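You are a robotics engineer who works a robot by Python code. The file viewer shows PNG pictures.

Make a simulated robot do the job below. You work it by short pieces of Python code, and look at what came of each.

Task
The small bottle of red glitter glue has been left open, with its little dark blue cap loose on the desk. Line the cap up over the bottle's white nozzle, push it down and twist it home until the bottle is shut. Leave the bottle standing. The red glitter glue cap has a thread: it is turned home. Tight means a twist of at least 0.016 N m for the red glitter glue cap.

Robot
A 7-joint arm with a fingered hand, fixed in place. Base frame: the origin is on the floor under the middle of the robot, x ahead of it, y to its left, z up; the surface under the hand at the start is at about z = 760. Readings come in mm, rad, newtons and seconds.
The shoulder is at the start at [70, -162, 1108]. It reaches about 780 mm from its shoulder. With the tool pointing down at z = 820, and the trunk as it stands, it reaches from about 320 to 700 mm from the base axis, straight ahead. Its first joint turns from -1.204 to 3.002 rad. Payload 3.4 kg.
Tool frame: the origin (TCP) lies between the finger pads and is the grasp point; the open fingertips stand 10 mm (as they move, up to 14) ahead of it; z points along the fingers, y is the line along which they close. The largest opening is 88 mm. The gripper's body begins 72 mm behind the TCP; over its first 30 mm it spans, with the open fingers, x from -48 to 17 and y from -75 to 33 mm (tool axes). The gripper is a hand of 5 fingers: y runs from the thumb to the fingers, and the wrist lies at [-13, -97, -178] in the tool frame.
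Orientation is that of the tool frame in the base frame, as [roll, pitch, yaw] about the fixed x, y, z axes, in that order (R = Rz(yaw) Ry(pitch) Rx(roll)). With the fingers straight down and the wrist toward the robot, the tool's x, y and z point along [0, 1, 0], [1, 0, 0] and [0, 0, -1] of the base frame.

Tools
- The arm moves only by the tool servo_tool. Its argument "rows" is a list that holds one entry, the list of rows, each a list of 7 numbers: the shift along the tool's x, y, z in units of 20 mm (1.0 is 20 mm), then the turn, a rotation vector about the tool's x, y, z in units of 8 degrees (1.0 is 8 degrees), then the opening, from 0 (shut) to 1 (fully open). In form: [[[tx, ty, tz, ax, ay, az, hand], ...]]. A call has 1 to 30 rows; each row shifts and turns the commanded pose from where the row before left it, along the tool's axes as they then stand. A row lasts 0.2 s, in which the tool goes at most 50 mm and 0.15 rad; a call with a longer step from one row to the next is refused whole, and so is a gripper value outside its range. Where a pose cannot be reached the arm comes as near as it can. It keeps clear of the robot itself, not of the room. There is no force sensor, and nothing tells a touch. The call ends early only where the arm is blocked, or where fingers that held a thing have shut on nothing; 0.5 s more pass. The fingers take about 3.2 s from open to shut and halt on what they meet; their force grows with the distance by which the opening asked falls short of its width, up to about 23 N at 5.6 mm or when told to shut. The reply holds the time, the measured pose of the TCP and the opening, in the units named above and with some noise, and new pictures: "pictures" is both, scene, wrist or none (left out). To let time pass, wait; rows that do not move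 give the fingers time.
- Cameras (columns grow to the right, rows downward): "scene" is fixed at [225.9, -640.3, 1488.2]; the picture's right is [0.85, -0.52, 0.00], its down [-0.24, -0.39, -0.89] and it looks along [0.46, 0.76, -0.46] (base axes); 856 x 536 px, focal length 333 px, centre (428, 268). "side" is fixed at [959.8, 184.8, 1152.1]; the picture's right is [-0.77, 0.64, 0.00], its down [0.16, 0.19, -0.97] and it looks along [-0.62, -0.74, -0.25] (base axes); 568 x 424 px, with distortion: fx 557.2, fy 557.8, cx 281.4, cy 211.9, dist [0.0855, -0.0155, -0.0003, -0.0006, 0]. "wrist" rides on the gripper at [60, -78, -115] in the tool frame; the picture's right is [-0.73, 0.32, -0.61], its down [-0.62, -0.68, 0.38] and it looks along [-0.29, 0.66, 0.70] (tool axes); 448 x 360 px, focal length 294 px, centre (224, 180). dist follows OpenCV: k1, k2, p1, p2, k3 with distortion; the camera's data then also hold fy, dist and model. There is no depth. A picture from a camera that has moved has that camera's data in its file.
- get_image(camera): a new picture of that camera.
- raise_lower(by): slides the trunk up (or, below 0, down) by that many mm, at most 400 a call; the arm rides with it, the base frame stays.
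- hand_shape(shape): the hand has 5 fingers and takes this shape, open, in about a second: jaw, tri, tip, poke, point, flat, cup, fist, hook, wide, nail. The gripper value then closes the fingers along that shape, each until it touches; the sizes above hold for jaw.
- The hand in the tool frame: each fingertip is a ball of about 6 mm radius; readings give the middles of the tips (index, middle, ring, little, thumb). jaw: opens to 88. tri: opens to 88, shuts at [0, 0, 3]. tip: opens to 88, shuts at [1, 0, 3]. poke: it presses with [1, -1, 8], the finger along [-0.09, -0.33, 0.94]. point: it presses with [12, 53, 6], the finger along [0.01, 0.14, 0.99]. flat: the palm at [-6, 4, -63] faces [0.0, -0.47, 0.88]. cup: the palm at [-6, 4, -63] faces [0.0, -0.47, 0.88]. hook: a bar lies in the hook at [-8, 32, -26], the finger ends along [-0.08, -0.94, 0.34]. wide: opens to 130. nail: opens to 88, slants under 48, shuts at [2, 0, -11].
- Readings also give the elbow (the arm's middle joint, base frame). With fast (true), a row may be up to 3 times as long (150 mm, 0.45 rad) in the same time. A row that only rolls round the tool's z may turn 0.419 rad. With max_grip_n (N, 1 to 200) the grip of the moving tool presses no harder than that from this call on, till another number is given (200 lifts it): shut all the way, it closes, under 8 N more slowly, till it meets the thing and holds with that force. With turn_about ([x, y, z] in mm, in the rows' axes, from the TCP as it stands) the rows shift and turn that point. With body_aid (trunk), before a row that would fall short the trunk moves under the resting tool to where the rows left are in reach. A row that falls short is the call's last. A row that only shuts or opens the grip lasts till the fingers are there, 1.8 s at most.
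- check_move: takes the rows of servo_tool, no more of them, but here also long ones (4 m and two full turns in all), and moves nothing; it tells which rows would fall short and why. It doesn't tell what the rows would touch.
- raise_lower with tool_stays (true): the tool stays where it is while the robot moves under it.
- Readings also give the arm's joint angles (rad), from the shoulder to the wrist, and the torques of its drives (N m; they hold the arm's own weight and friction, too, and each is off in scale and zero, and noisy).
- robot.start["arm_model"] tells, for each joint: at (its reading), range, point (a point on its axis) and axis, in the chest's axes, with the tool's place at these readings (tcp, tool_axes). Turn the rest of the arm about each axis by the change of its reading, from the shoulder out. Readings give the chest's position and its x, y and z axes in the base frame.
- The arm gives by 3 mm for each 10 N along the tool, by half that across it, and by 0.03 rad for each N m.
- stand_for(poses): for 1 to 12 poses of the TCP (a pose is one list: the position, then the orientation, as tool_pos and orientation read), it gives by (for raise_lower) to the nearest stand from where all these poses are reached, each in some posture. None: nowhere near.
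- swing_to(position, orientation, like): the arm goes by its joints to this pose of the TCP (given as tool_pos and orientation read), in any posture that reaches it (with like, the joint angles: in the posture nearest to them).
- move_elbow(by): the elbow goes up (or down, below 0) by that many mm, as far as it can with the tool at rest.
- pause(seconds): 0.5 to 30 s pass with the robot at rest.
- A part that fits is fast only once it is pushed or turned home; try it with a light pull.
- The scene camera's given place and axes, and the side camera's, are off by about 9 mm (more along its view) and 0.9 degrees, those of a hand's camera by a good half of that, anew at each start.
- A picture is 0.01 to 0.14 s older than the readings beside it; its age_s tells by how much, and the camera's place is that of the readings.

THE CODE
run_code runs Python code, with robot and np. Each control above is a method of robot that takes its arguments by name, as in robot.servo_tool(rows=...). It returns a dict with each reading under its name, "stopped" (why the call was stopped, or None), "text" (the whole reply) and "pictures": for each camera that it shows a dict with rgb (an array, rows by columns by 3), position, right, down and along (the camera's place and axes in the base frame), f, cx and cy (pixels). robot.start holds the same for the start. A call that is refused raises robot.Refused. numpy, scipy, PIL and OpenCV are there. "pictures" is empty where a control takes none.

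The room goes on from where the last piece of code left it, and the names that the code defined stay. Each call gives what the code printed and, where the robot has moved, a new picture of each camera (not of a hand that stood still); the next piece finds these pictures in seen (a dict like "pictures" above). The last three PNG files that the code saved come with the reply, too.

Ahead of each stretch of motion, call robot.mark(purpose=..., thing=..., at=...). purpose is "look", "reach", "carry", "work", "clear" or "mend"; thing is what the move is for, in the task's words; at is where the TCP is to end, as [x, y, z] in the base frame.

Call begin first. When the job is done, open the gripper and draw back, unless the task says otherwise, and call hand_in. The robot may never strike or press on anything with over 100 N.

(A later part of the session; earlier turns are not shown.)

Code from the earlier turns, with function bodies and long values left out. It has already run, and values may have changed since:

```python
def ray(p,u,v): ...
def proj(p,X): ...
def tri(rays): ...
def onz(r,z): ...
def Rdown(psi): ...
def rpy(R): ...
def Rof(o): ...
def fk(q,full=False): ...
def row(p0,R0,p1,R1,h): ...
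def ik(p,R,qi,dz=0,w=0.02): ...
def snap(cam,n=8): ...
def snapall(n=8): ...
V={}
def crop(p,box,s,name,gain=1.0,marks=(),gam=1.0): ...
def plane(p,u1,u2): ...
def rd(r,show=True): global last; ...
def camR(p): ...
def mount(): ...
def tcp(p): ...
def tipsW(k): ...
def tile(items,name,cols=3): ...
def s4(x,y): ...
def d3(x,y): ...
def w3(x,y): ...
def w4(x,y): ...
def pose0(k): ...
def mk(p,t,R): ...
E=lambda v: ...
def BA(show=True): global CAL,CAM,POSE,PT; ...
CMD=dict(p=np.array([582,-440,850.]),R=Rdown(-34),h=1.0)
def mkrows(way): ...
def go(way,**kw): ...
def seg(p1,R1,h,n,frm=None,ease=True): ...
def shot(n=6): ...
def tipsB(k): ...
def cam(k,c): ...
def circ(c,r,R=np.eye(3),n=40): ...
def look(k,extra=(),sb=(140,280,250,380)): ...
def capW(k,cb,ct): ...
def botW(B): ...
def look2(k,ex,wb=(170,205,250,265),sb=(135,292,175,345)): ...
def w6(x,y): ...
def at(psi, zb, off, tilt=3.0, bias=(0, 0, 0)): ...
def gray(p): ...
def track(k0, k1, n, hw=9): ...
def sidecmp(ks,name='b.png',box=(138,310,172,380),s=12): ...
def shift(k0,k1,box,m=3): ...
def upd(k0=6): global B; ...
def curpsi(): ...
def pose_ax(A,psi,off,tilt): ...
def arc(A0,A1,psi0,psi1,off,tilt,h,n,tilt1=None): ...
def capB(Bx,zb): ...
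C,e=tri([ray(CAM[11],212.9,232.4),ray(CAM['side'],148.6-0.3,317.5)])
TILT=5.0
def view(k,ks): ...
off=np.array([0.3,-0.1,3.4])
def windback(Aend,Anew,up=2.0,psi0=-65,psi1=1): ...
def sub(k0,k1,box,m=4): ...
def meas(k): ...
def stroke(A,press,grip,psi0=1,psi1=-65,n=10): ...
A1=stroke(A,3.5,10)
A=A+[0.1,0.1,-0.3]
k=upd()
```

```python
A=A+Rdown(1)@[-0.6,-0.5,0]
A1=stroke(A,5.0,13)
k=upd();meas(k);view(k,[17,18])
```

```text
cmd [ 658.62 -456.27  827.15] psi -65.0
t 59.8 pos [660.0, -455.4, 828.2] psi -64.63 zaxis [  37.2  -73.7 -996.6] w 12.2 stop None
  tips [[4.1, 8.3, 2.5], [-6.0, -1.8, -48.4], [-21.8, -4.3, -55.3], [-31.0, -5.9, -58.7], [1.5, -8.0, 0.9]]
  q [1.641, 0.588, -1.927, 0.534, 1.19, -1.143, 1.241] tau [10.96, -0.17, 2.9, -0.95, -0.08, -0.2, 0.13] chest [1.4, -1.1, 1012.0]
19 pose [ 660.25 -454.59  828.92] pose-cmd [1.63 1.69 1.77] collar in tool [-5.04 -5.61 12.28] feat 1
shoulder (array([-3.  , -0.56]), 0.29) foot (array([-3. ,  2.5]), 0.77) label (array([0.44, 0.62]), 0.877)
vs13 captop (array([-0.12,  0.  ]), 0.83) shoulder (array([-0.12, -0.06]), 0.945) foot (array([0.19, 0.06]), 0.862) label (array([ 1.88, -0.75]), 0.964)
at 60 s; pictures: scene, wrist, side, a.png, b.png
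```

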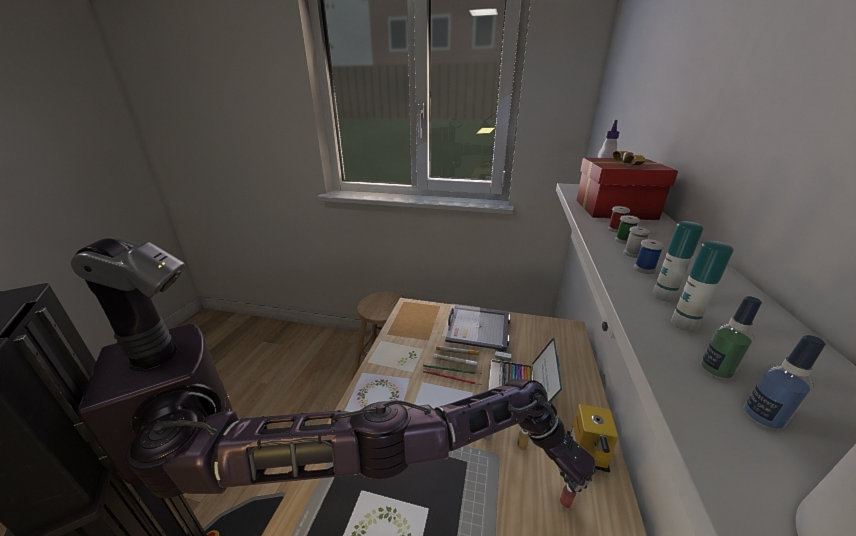

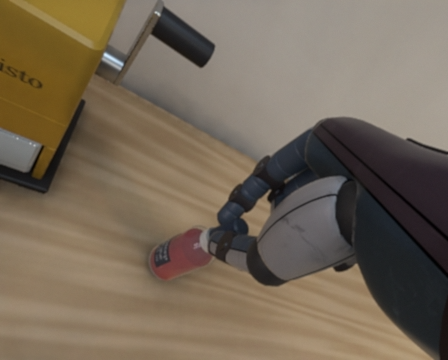

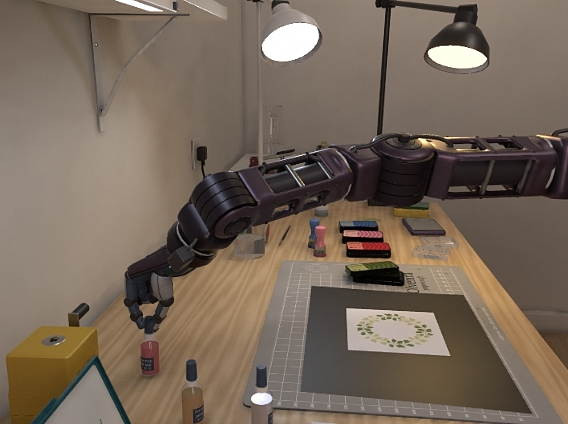

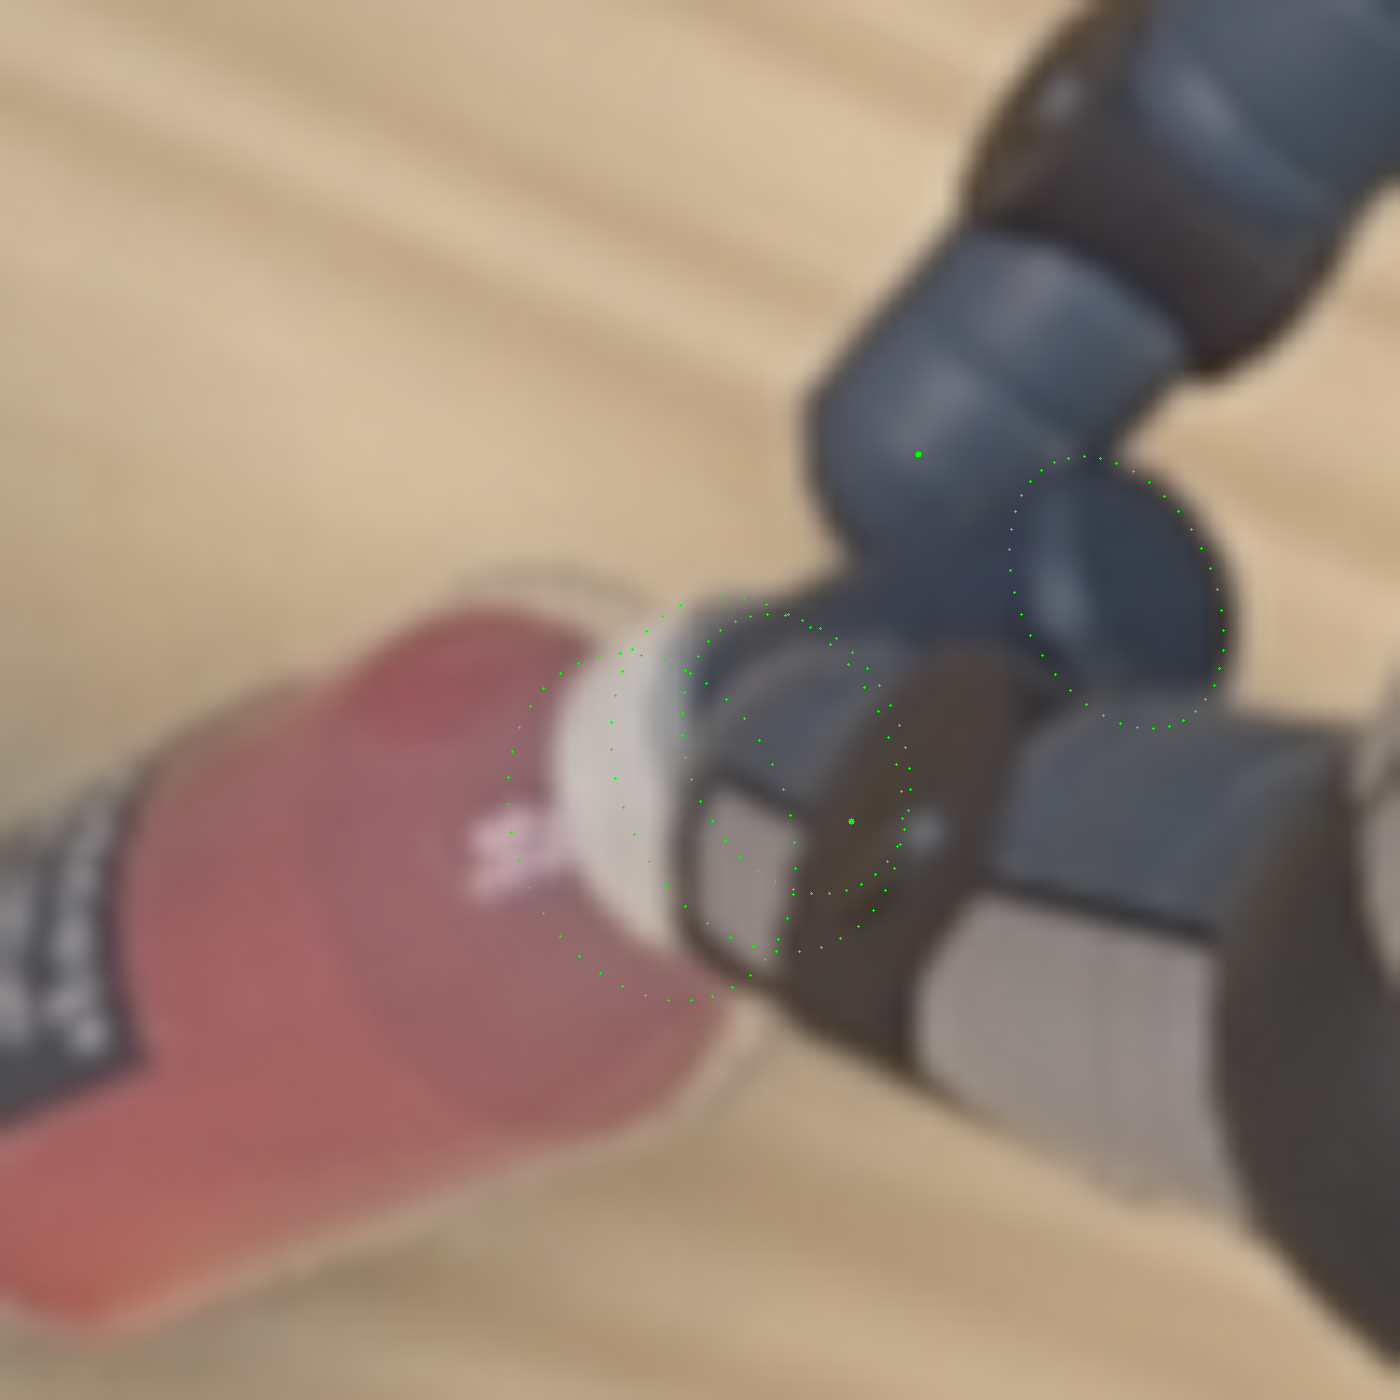

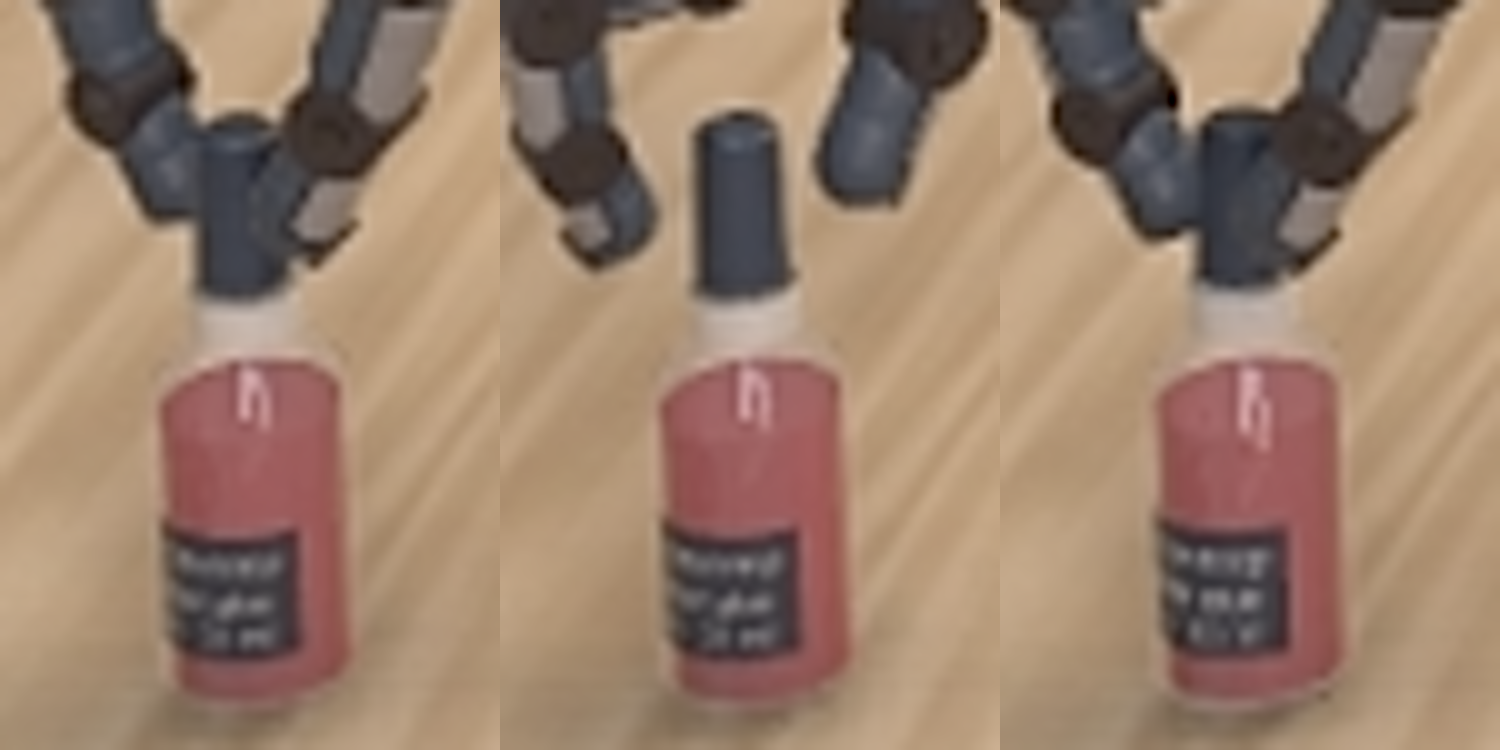

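```python
def windback(Aend,Anew,up=1.5,psi0=-65,psi1=1,h=0.25):
    Au=Aend+[0,0,up];Pu=pose_ax(Au,psi0,off,TILT)
    way=[Pu+(h,),Pu+(h,),Pu+(h,)]+arc(Au,Anew,psi0,psi1,off,TILT,h,10)
    robot.mark(purpose='reach',thing='dark blue cap',at=[float(v) for v in way[-1][0]])
    go(way)
windback(A1,A,h=0.27)
k=upd();meas(k);view(k,[18,19]);print('cap axis in tool',POSE[k][1].T@([C[0],C[1],830]-POSE[k][0]))
```

```text
cmd [ 658.28 -456.53  832.65] psi 1.0
t 62.8 pos [660.5, -456.1, 833.4] psi 0.97 zaxis [  87.4    5.5 -996.2] w 23.8 stop None
  tips [[0.3, 17.3, 2.8], [-6.9, -2.8, -39.3], [-20.8, -6.1, -47.3], [-30.8, -6.9, -52.2], [-0.5, -18.8, 2.1]]
  q [1.555, 0.794, -1.557, 0.483, 1.85, -0.878, -0.436] tau [13.04, -0.25, 4.21, 0.34, 0.17, 0.52, 0.01] chest [1.3, -2.2, 1008.8]
20 pose [ 659.74 -455.37  833.07] pose-cmd [1.46 1.16 0.41] collar in tool [ 2.84 -7.35 16.3 ] feat 4
shoulder (array([ 3., -3.]), 0.272) foot (array([-3.  ,  1.62]), 0.76) label (array([0.19, 1.31]), 0.907)
vs13 captop (array([-0.69,  1.  ]), 0.982) shoulder (array([-0.88,  0.19]), 0.974) foot (array([0.  , 0.19]), 0.882) label (array([1.56, 0.  ]), 0.967)
cap axis in tool [1.14 0.24 3.1 ]
at 63 s; pictures: scene, wrist, side, a.png, b.png
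```

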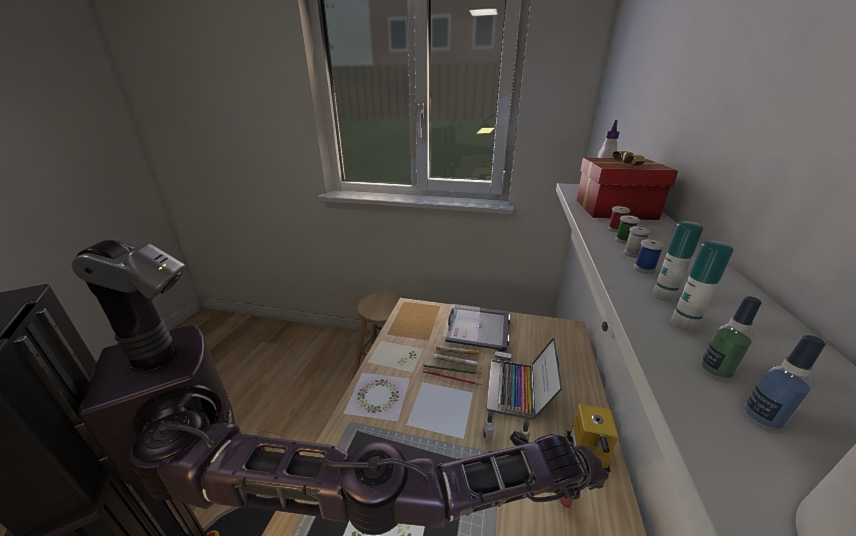

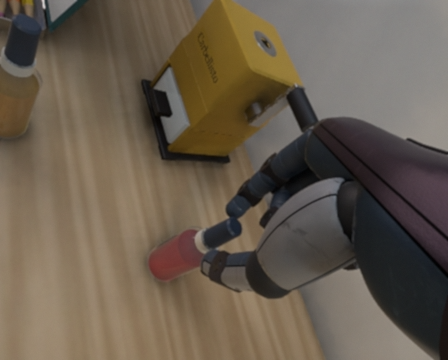

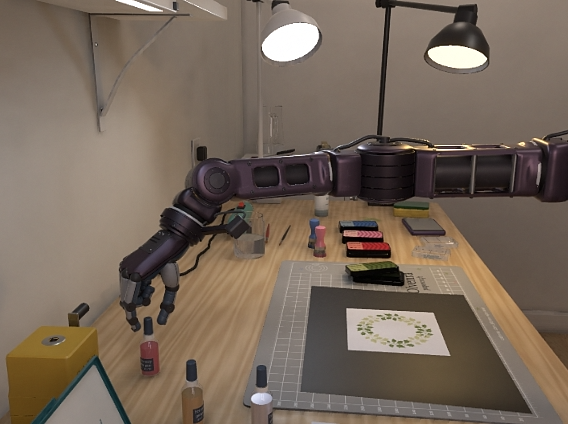

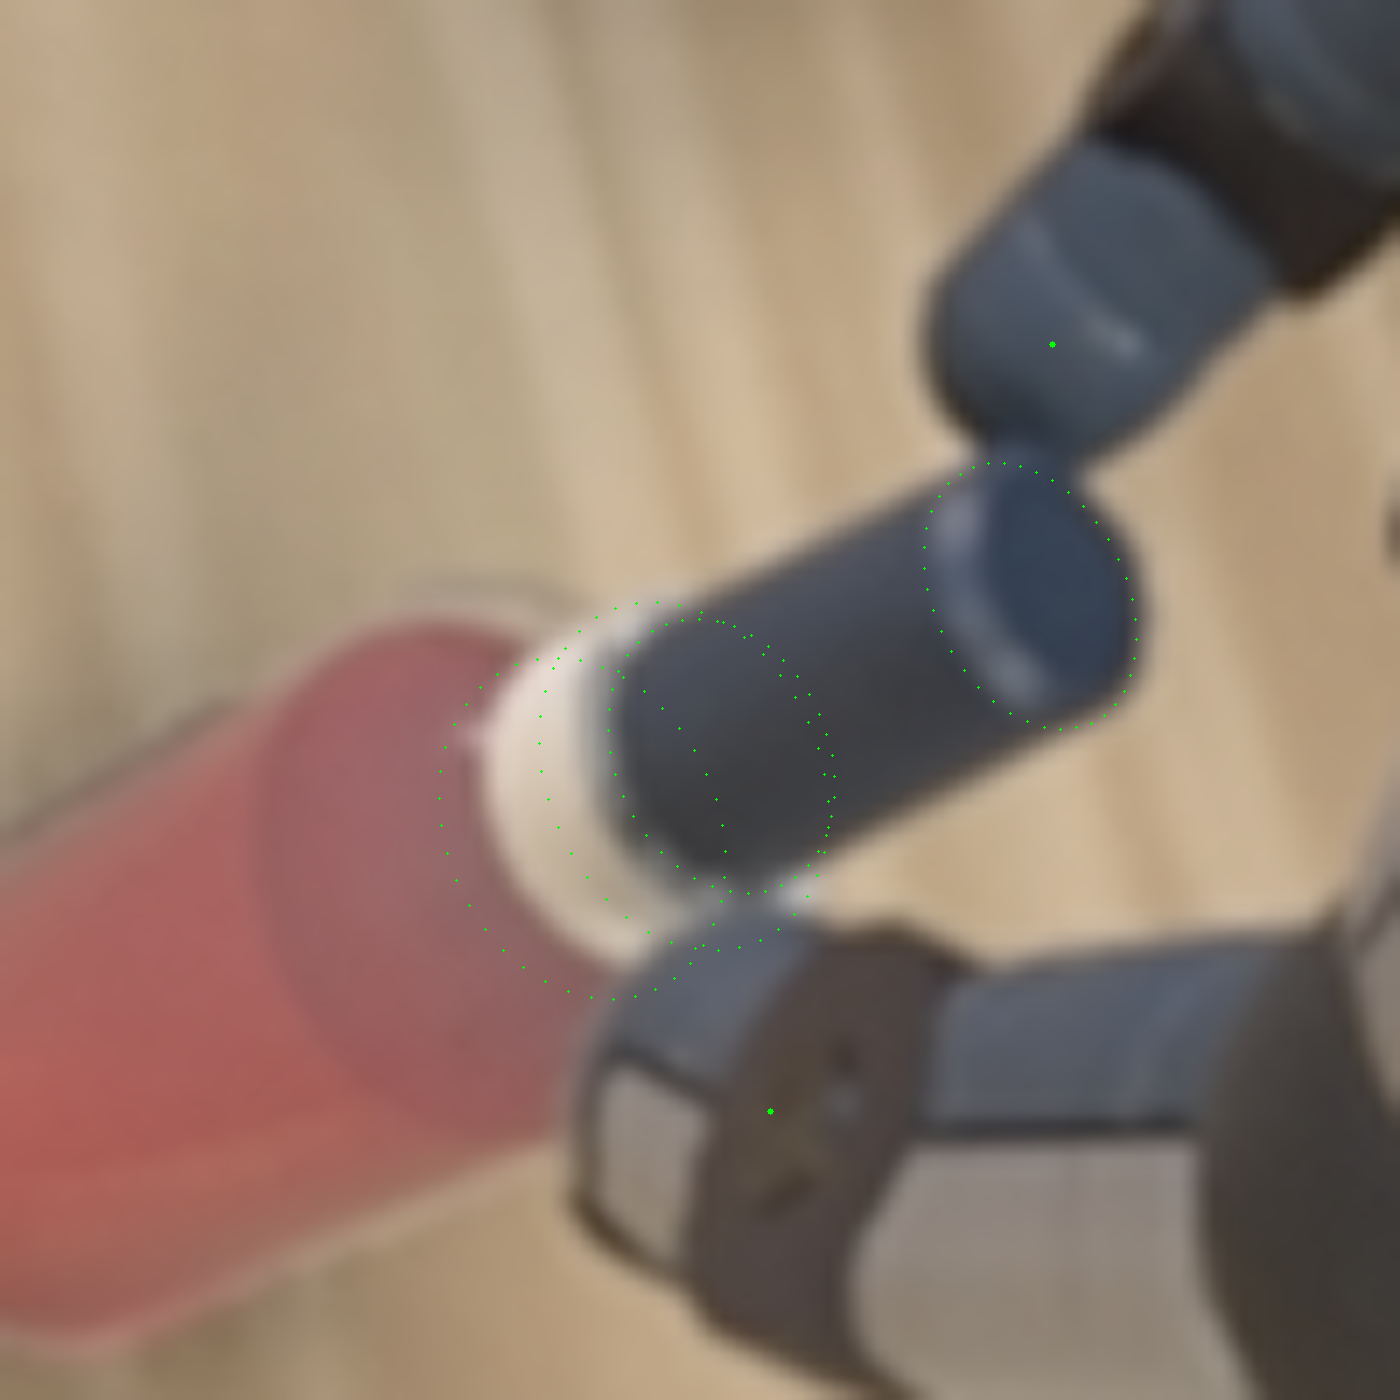

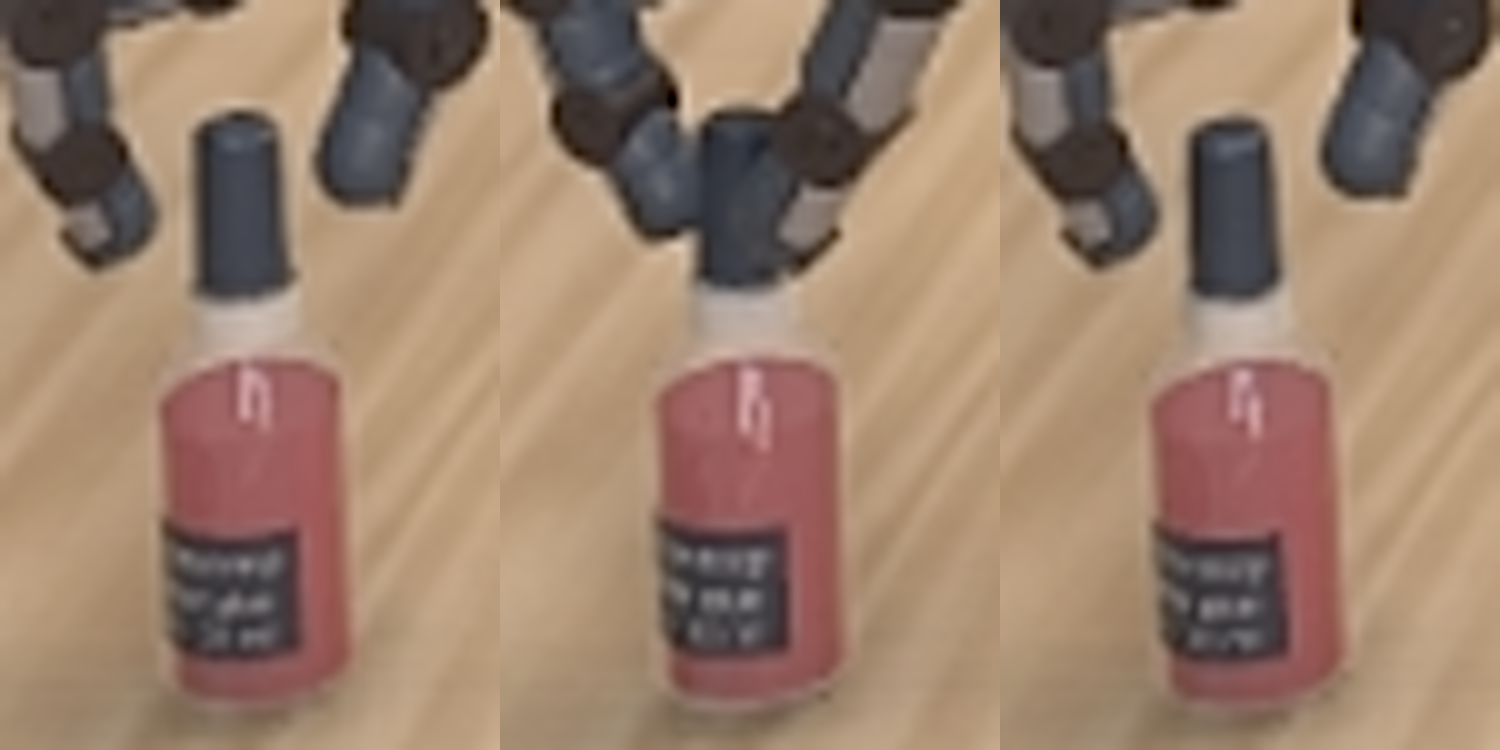

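```python
from scipy.ndimage import map_coordinates,gaussian_filter1d
def prof(k,dxy=(0,0)):
    zs=np.arange(795,850,0.02);X=np.c_[np.full(len(zs),C[0]+dxy[0]),np.full(len(zs),C[1]+dxy[1]),zs];u=proj(CAM[k],X)-.5
    d=u[-1]-u[0];nrm=np.array([-d[1],d[0]])/np.linalg.norm(d)
    g=np.mean([map_coordinates(V[k]['wrist']['f32'][:,:,1],(u+o*nrm)[:,::-1].T,order=3) for o in np.linspace(-1.5,1.5,7)],0)
    dg=gaussian_filter1d(g,10,order=1)
    def pk(a,b,s):
        m=(zs>a)&(zs<b);return zs[m][np.argmax(s*dg[m])]
    e1=pk(799,808,1);e2=pk(838,848,1);return round(e1,2),round(e2,2),round(e2-e1,2)
for j in (13,16,18,20): print(j,prof(j))
A=A+Rdown(1)@[0.7,0.8,0]
P0=pose_ax(A,1,off,TILT)
robot.mark(purpose='work',thing='dark blue cap',at=[float(v) for v in pose_ax(A-[0,0,3.7],1,off,TILT)[0]])
go([P0+(0.19,),P0+(0.0,),P0+(0.0,),P0+(0.0,)]+[pose_ax(A-[0,0,d],1,off,TILT)+(0.0,) for d in (1.8,3.7)],max_grip_n=11)
k=upd();meas(k);view(k,[20])
```

```text
13 (np.float64(802.04), np.float64(843.64), np.float64(41.6))
16 (np.float64(803.02), np.float64(843.68), np.float64(40.66))
18 (np.float64(802.42), np.float64(843.1), np.float64(40.68))
20 (np.float64(803.48), np.float64(843.6), np.float64(40.12))
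cmd [ 659.07 -455.81  828.95] psi 1.0
t 65.2 pos [659.7, -456.4, 831.6] psi 1.02 zaxis [  86.4    5.6 -996.2] w 8.7 stop None
  tips [[1.5, 9.0, 3.3], [-6.8, -1.8, -49.4], [-20.7, -4.7, -54.2], [-29.8, -4.6, -58.4], [0.1, -11.0, 2.8]]
  q [1.55, 0.789, -1.553, 0.475, 1.85, -0.873, -0.438] tau [10.53, 0.1, 4.02, 0.32, 0.03, 0.14, 0.07] chest [0.9, -1.9, 1008.9]
21 pose [ 660.37 -454.83  831.36] pose-cmd [1.3  0.99 2.41] collar in tool [ 2.3  -7.86 14.54] feat 4
shoulder (array([-3.  , -0.19]), 0.307) foot (array([-3.  ,  1.38]), 0.763) label (array([0.94, 0.94]), 0.882)
vs13 captop (array([0.06, 0.44]), 0.848) shoulder (array([0., 0.]), 0.98) foot (array([0.12, 0.12]), 0.872) label (array([ 2.25, -0.38]), 0.966)
at 65 s; pictures: scene, wrist, side, a.png, b.png
```

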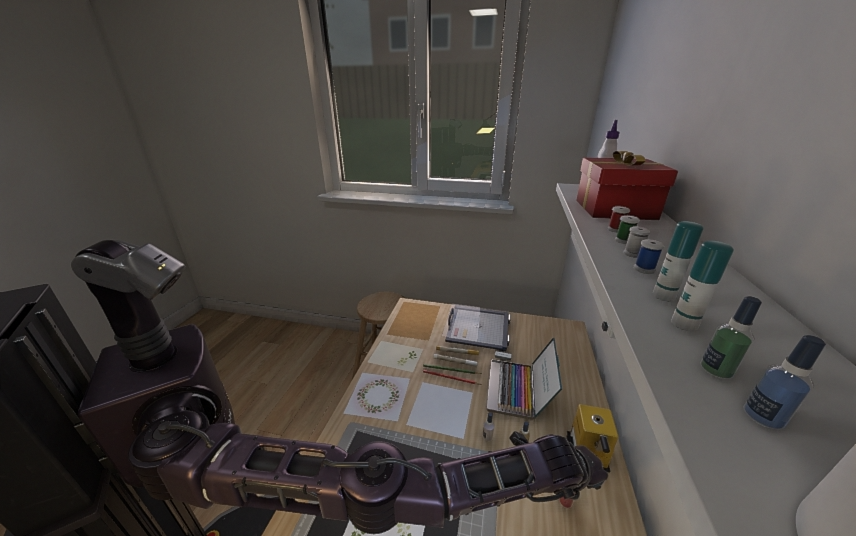

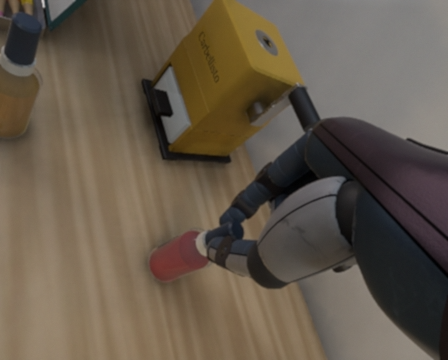

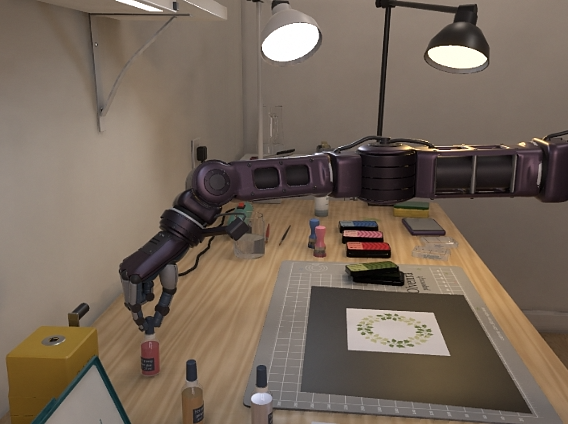

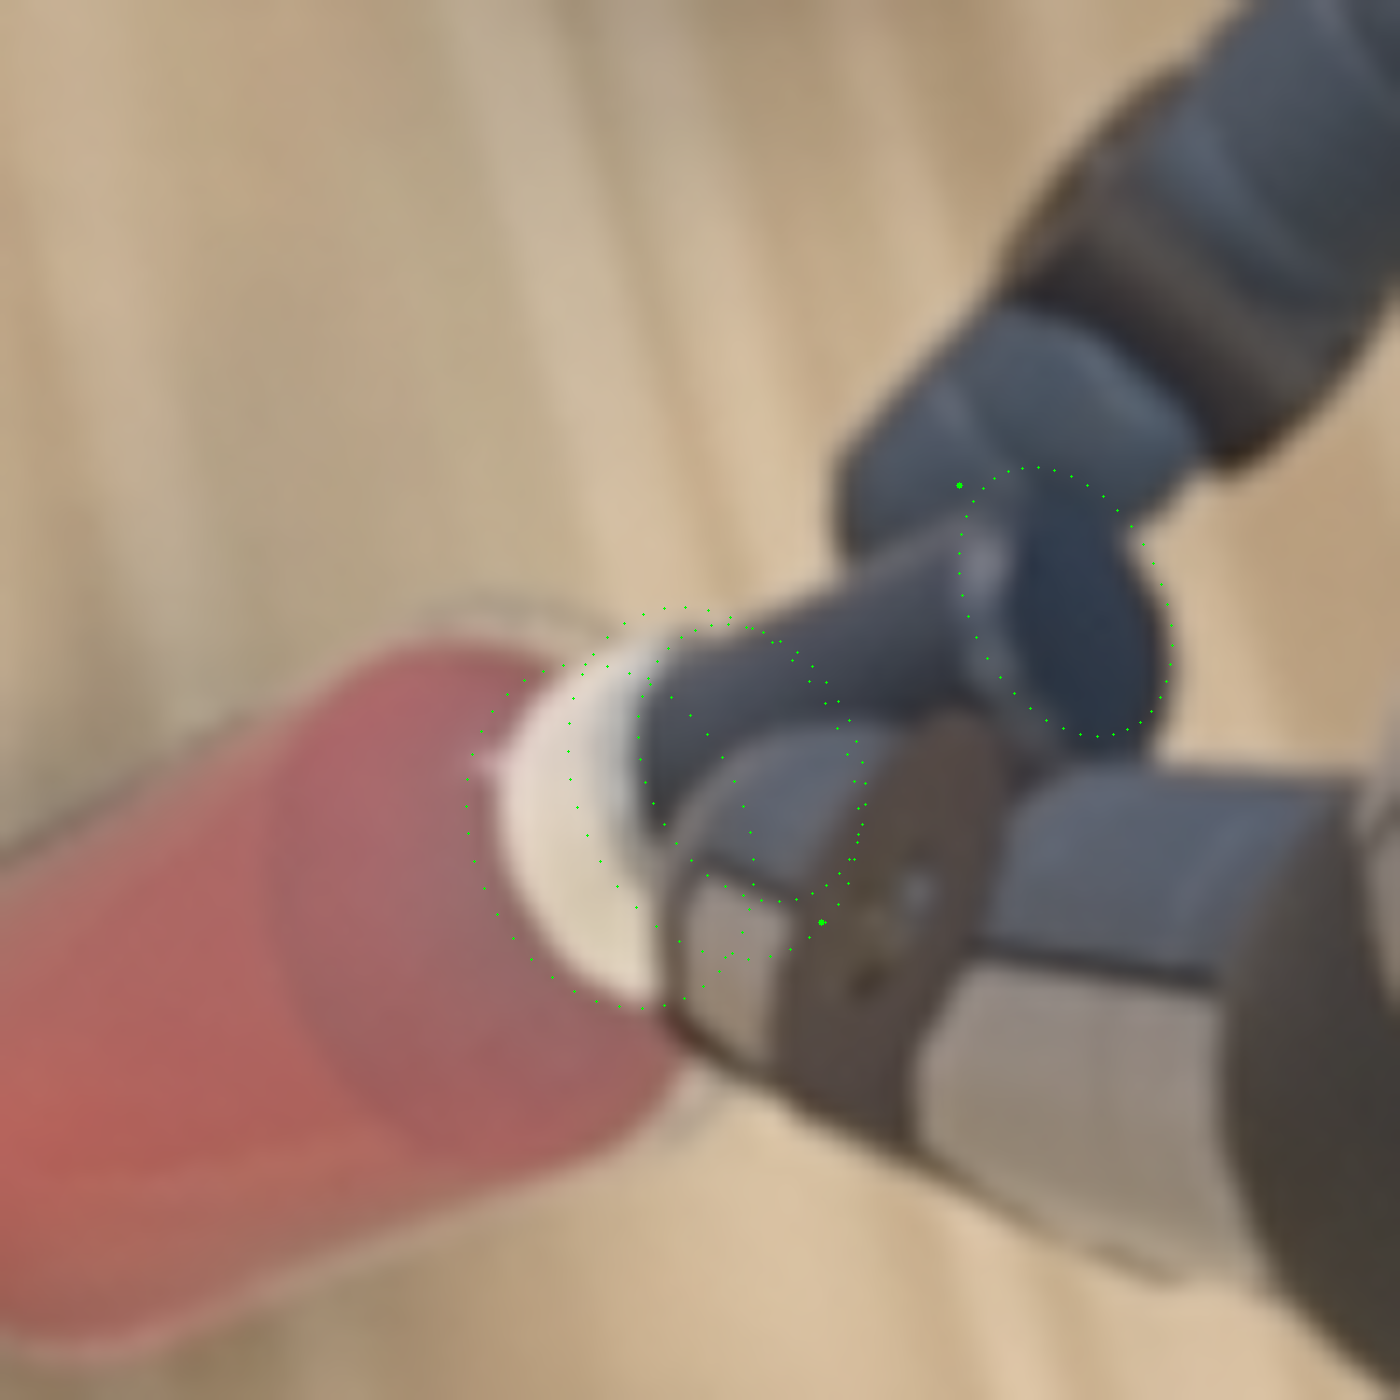

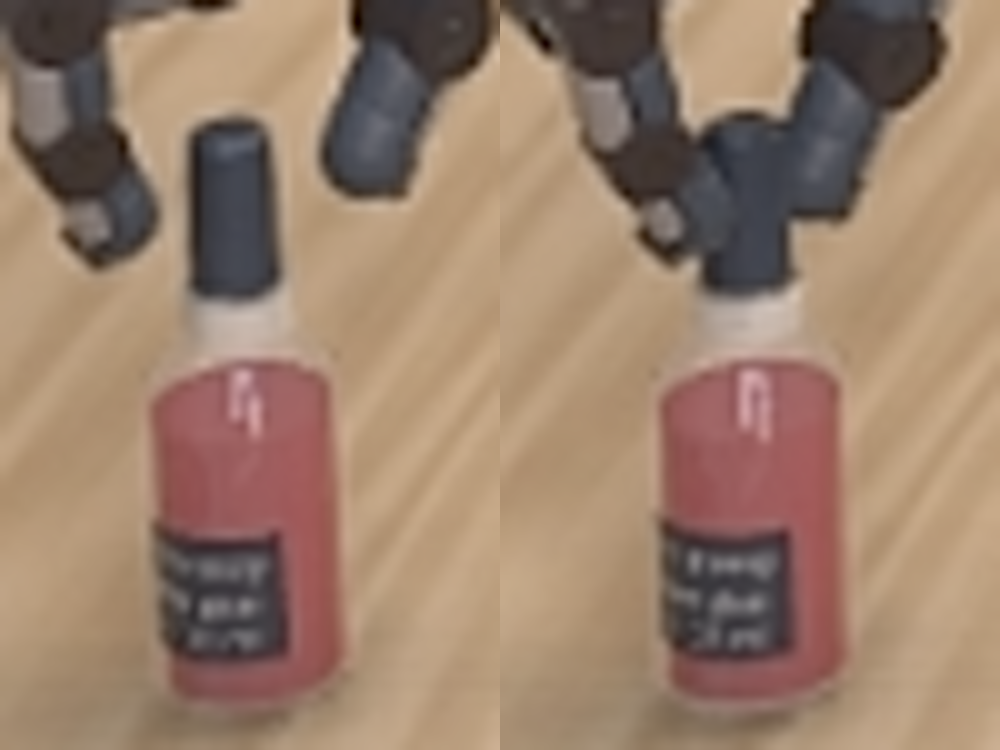

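```python
A1=A+[0.3,-0.3,-4.4]
way=arc(A-[0,0,3.7],A1,1,-65,off,TILT,0,10)
robot.mark(purpose='work',thing='dark blue cap',at=[float(v) for v in way[-1][0]])
go(way)
k=upd();meas(k);view(k,[20,21])
```

```text
cmd [ 659.21 -455.76  828.25] psi -65.0
t 67.7 pos [659.8, -455.3, 829.8] psi -65.09 zaxis [  37.8  -76.7 -996.3] w 8.4 stop None
  tips [[1.5, 9.0, 3.3], [-6.7, -1.7, -49.8], [-20.3, -4.0, -54.9], [-31.3, -4.7, -58.9], [0.9, -11.1, 2.2]]
  q [1.662, 0.581, -1.993, 0.536, 1.239, -1.136, 1.253] tau [11.87, -0.86, 3.26, -0.35, -0.08, -0.06, 0.09] chest [0.6, -2.0, 1009.1]
22 pose [ 659.75 -454.23  830.13] pose-cmd [0.54 1.53 1.88] collar in tool [-4.78 -5.18 13.52] feat 1
shoulder (array([-3.  ,  0.06]), 0.37) foot (array([ 0.25, -1.  ]), 0.742) label (array([1.12, 1.25]), 0.881)
vs13 captop (array([0.94, 1.06]), 0.754) shoulder (array([0.38, 0.06]), 0.931) foot (array([0.31, 0.  ]), 0.828) label (array([ 2.44, -0.06]), 0.976)
at 68 s; pictures: scene, wrist, side, a.png, b.png
```

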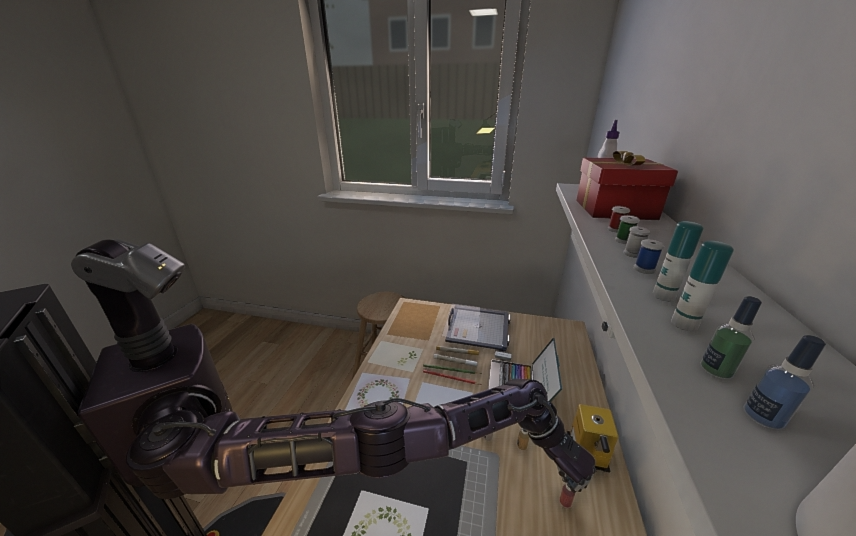

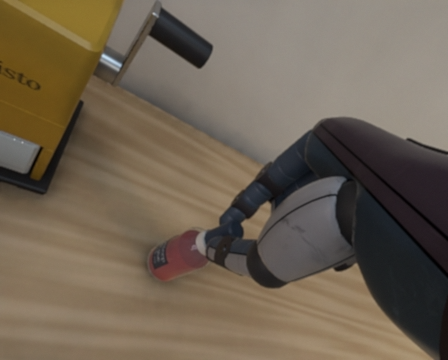

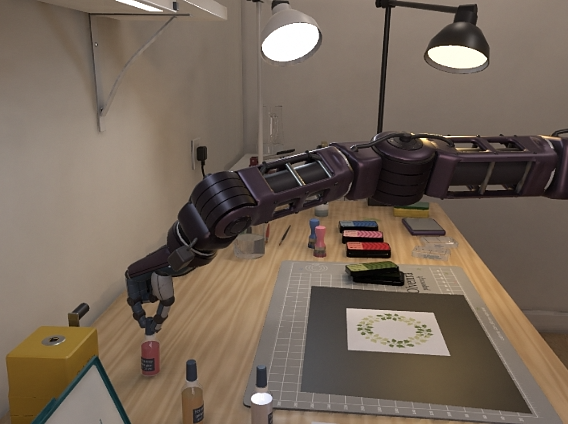

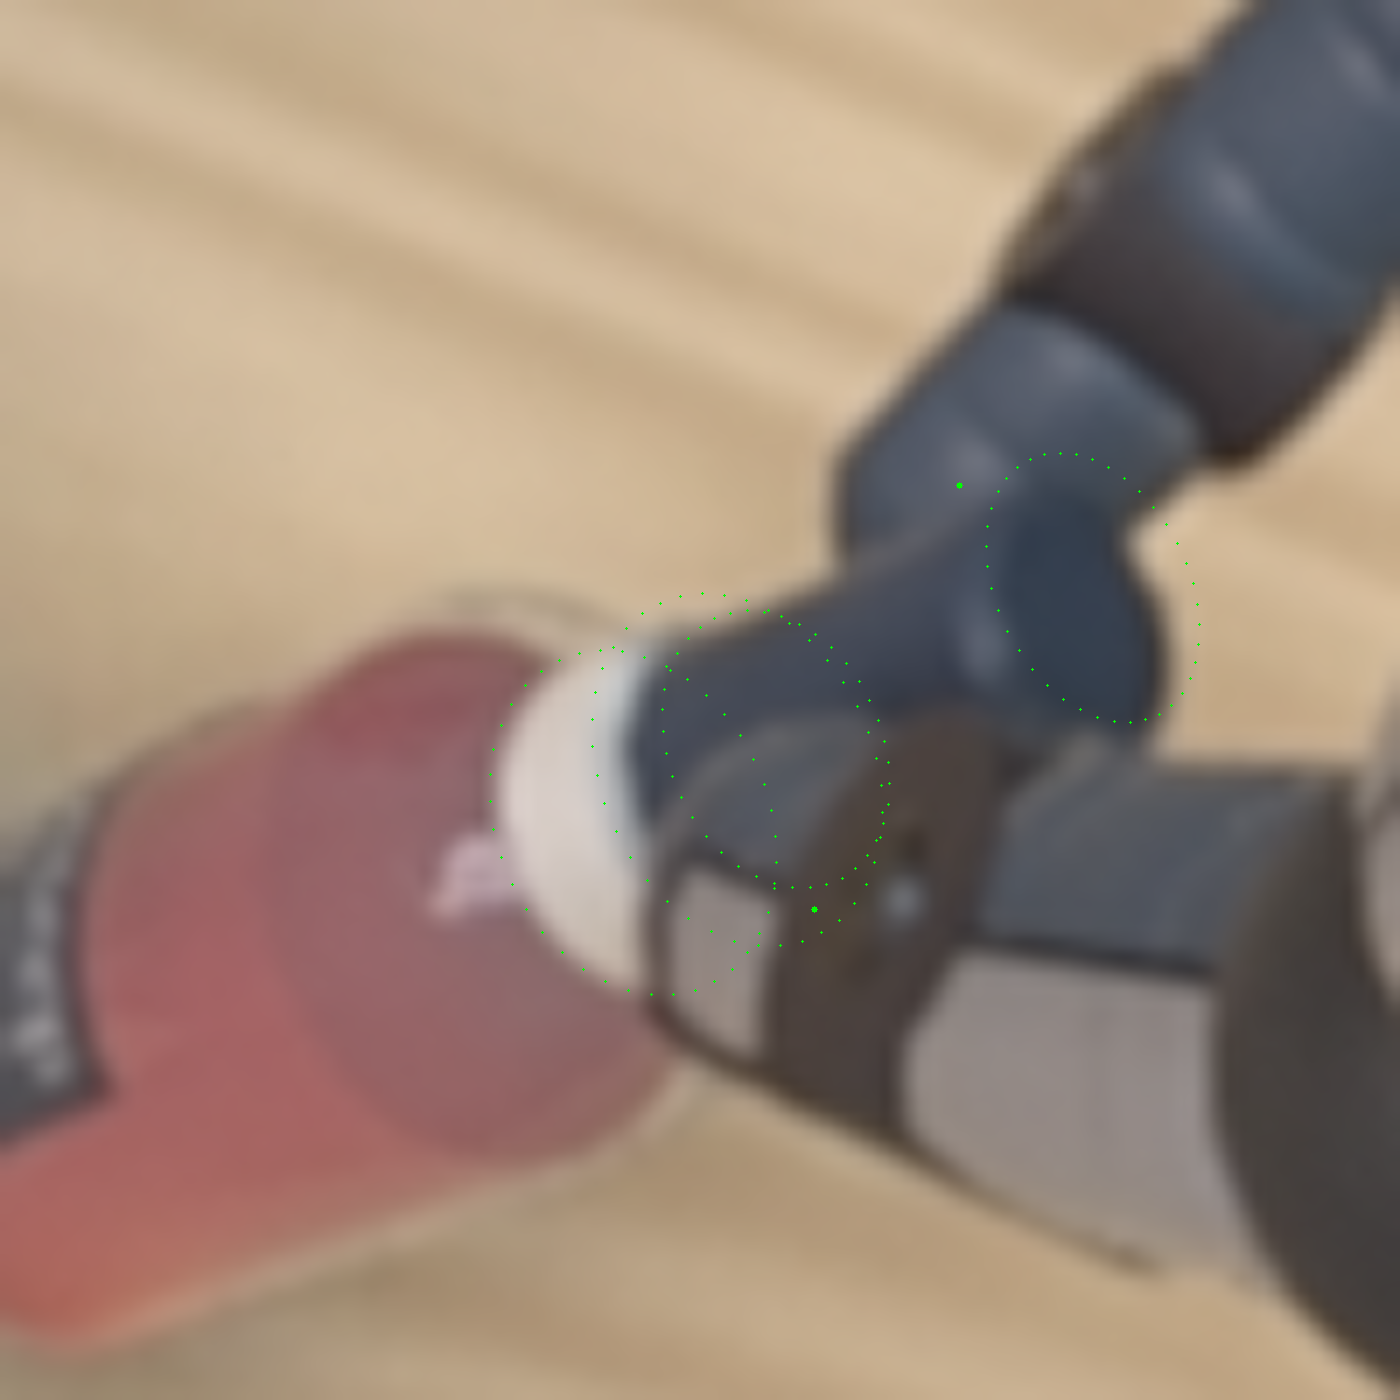

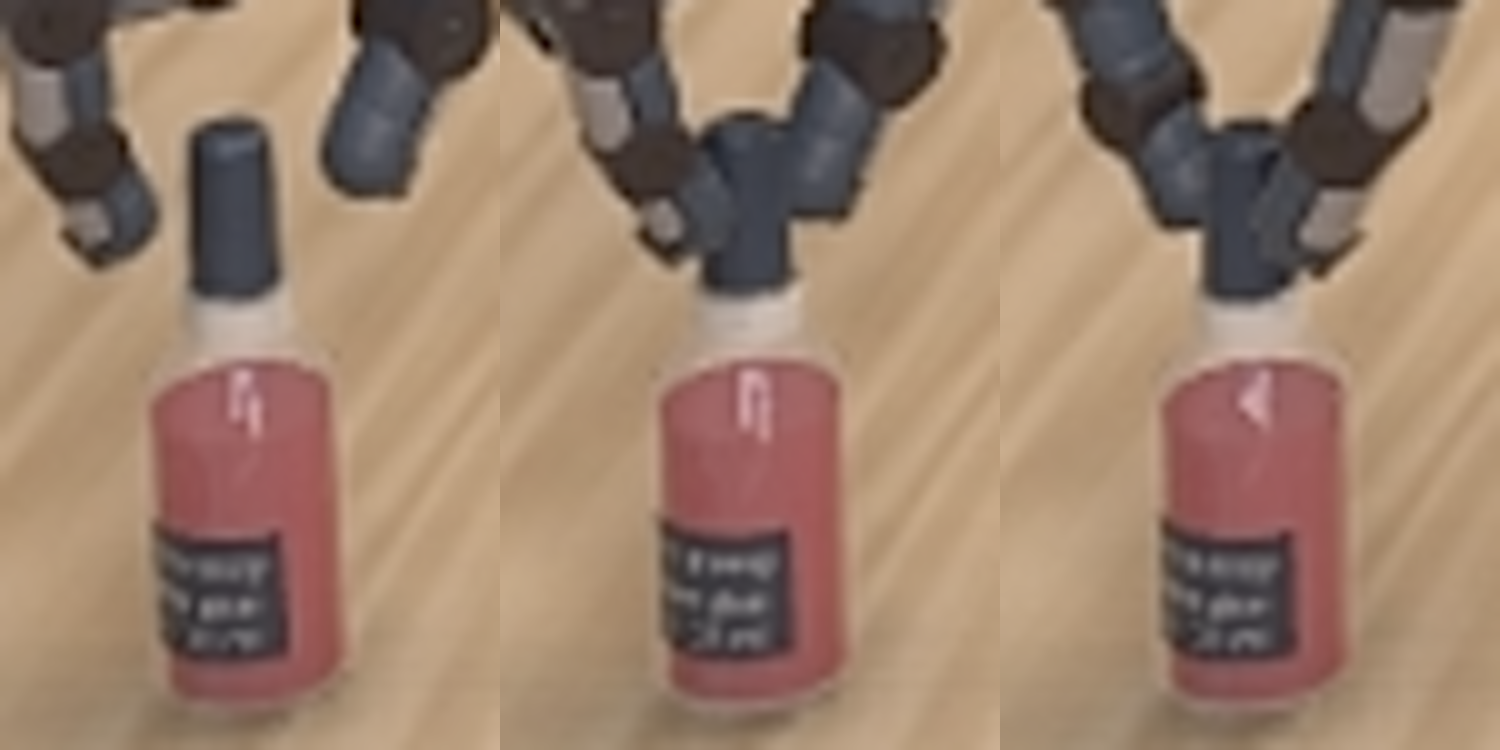

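```python
A=A+[-0.1,-0.3,-0.2]
windback(A1,A,h=0.26)
k=upd();meas(k);print(prof(k));view(k,[20,22]);print('cap axis in tool',POSE[k][1].T@([C[0],C[1],830]-POSE[k][0]))
```

```text
cmd [ 658.97 -456.11  832.45] psi 1.0
t 70.9 pos [658.7, -453.9, 831.4] psi 1.09 zaxis [  89.4    3.7 -996. ] w 24.3 stop None
  tips [[-0.1, 17.8, 3.0], [-7.0, -3.4, -39.6], [-21.1, -6.4, -46.9], [-29.9, -6.7, -52.3], [-0.4, -18.1, 1.6]]
  q [1.562, 0.805, -1.581, 0.511, 1.857, -0.866, -0.417] tau [13.95, -0.11, 4.28, 0.73, 0.18, 0.63, 0.19] chest [1.2, -2.6, 1008.7]
23 pose [ 659.37 -454.22  832.37] pose-cmd [ 0.4   1.9  -0.08] collar in tool [ 1.7  -6.99 15.61] feat 4
shoulder (array([ 3., -3.]), 0.272) foot (array([-3.  ,  1.31]), 0.742) label (array([0.75, 1.38]), 0.896)
vs13 captop (array([-0.5 ,  1.31]), 0.977) shoulder (array([-0.69,  0.25]), 0.937) foot (array([0.12, 0.12]), 0.872) label (array([2.  , 0.06]), 0.979)
(np.float64(802.62), np.float64(842.36), np.float64(39.74))
cap axis in tool [-0.01  0.64  2.43]
at 71 s; pictures: scene, wrist, side, a.png, b.png
```

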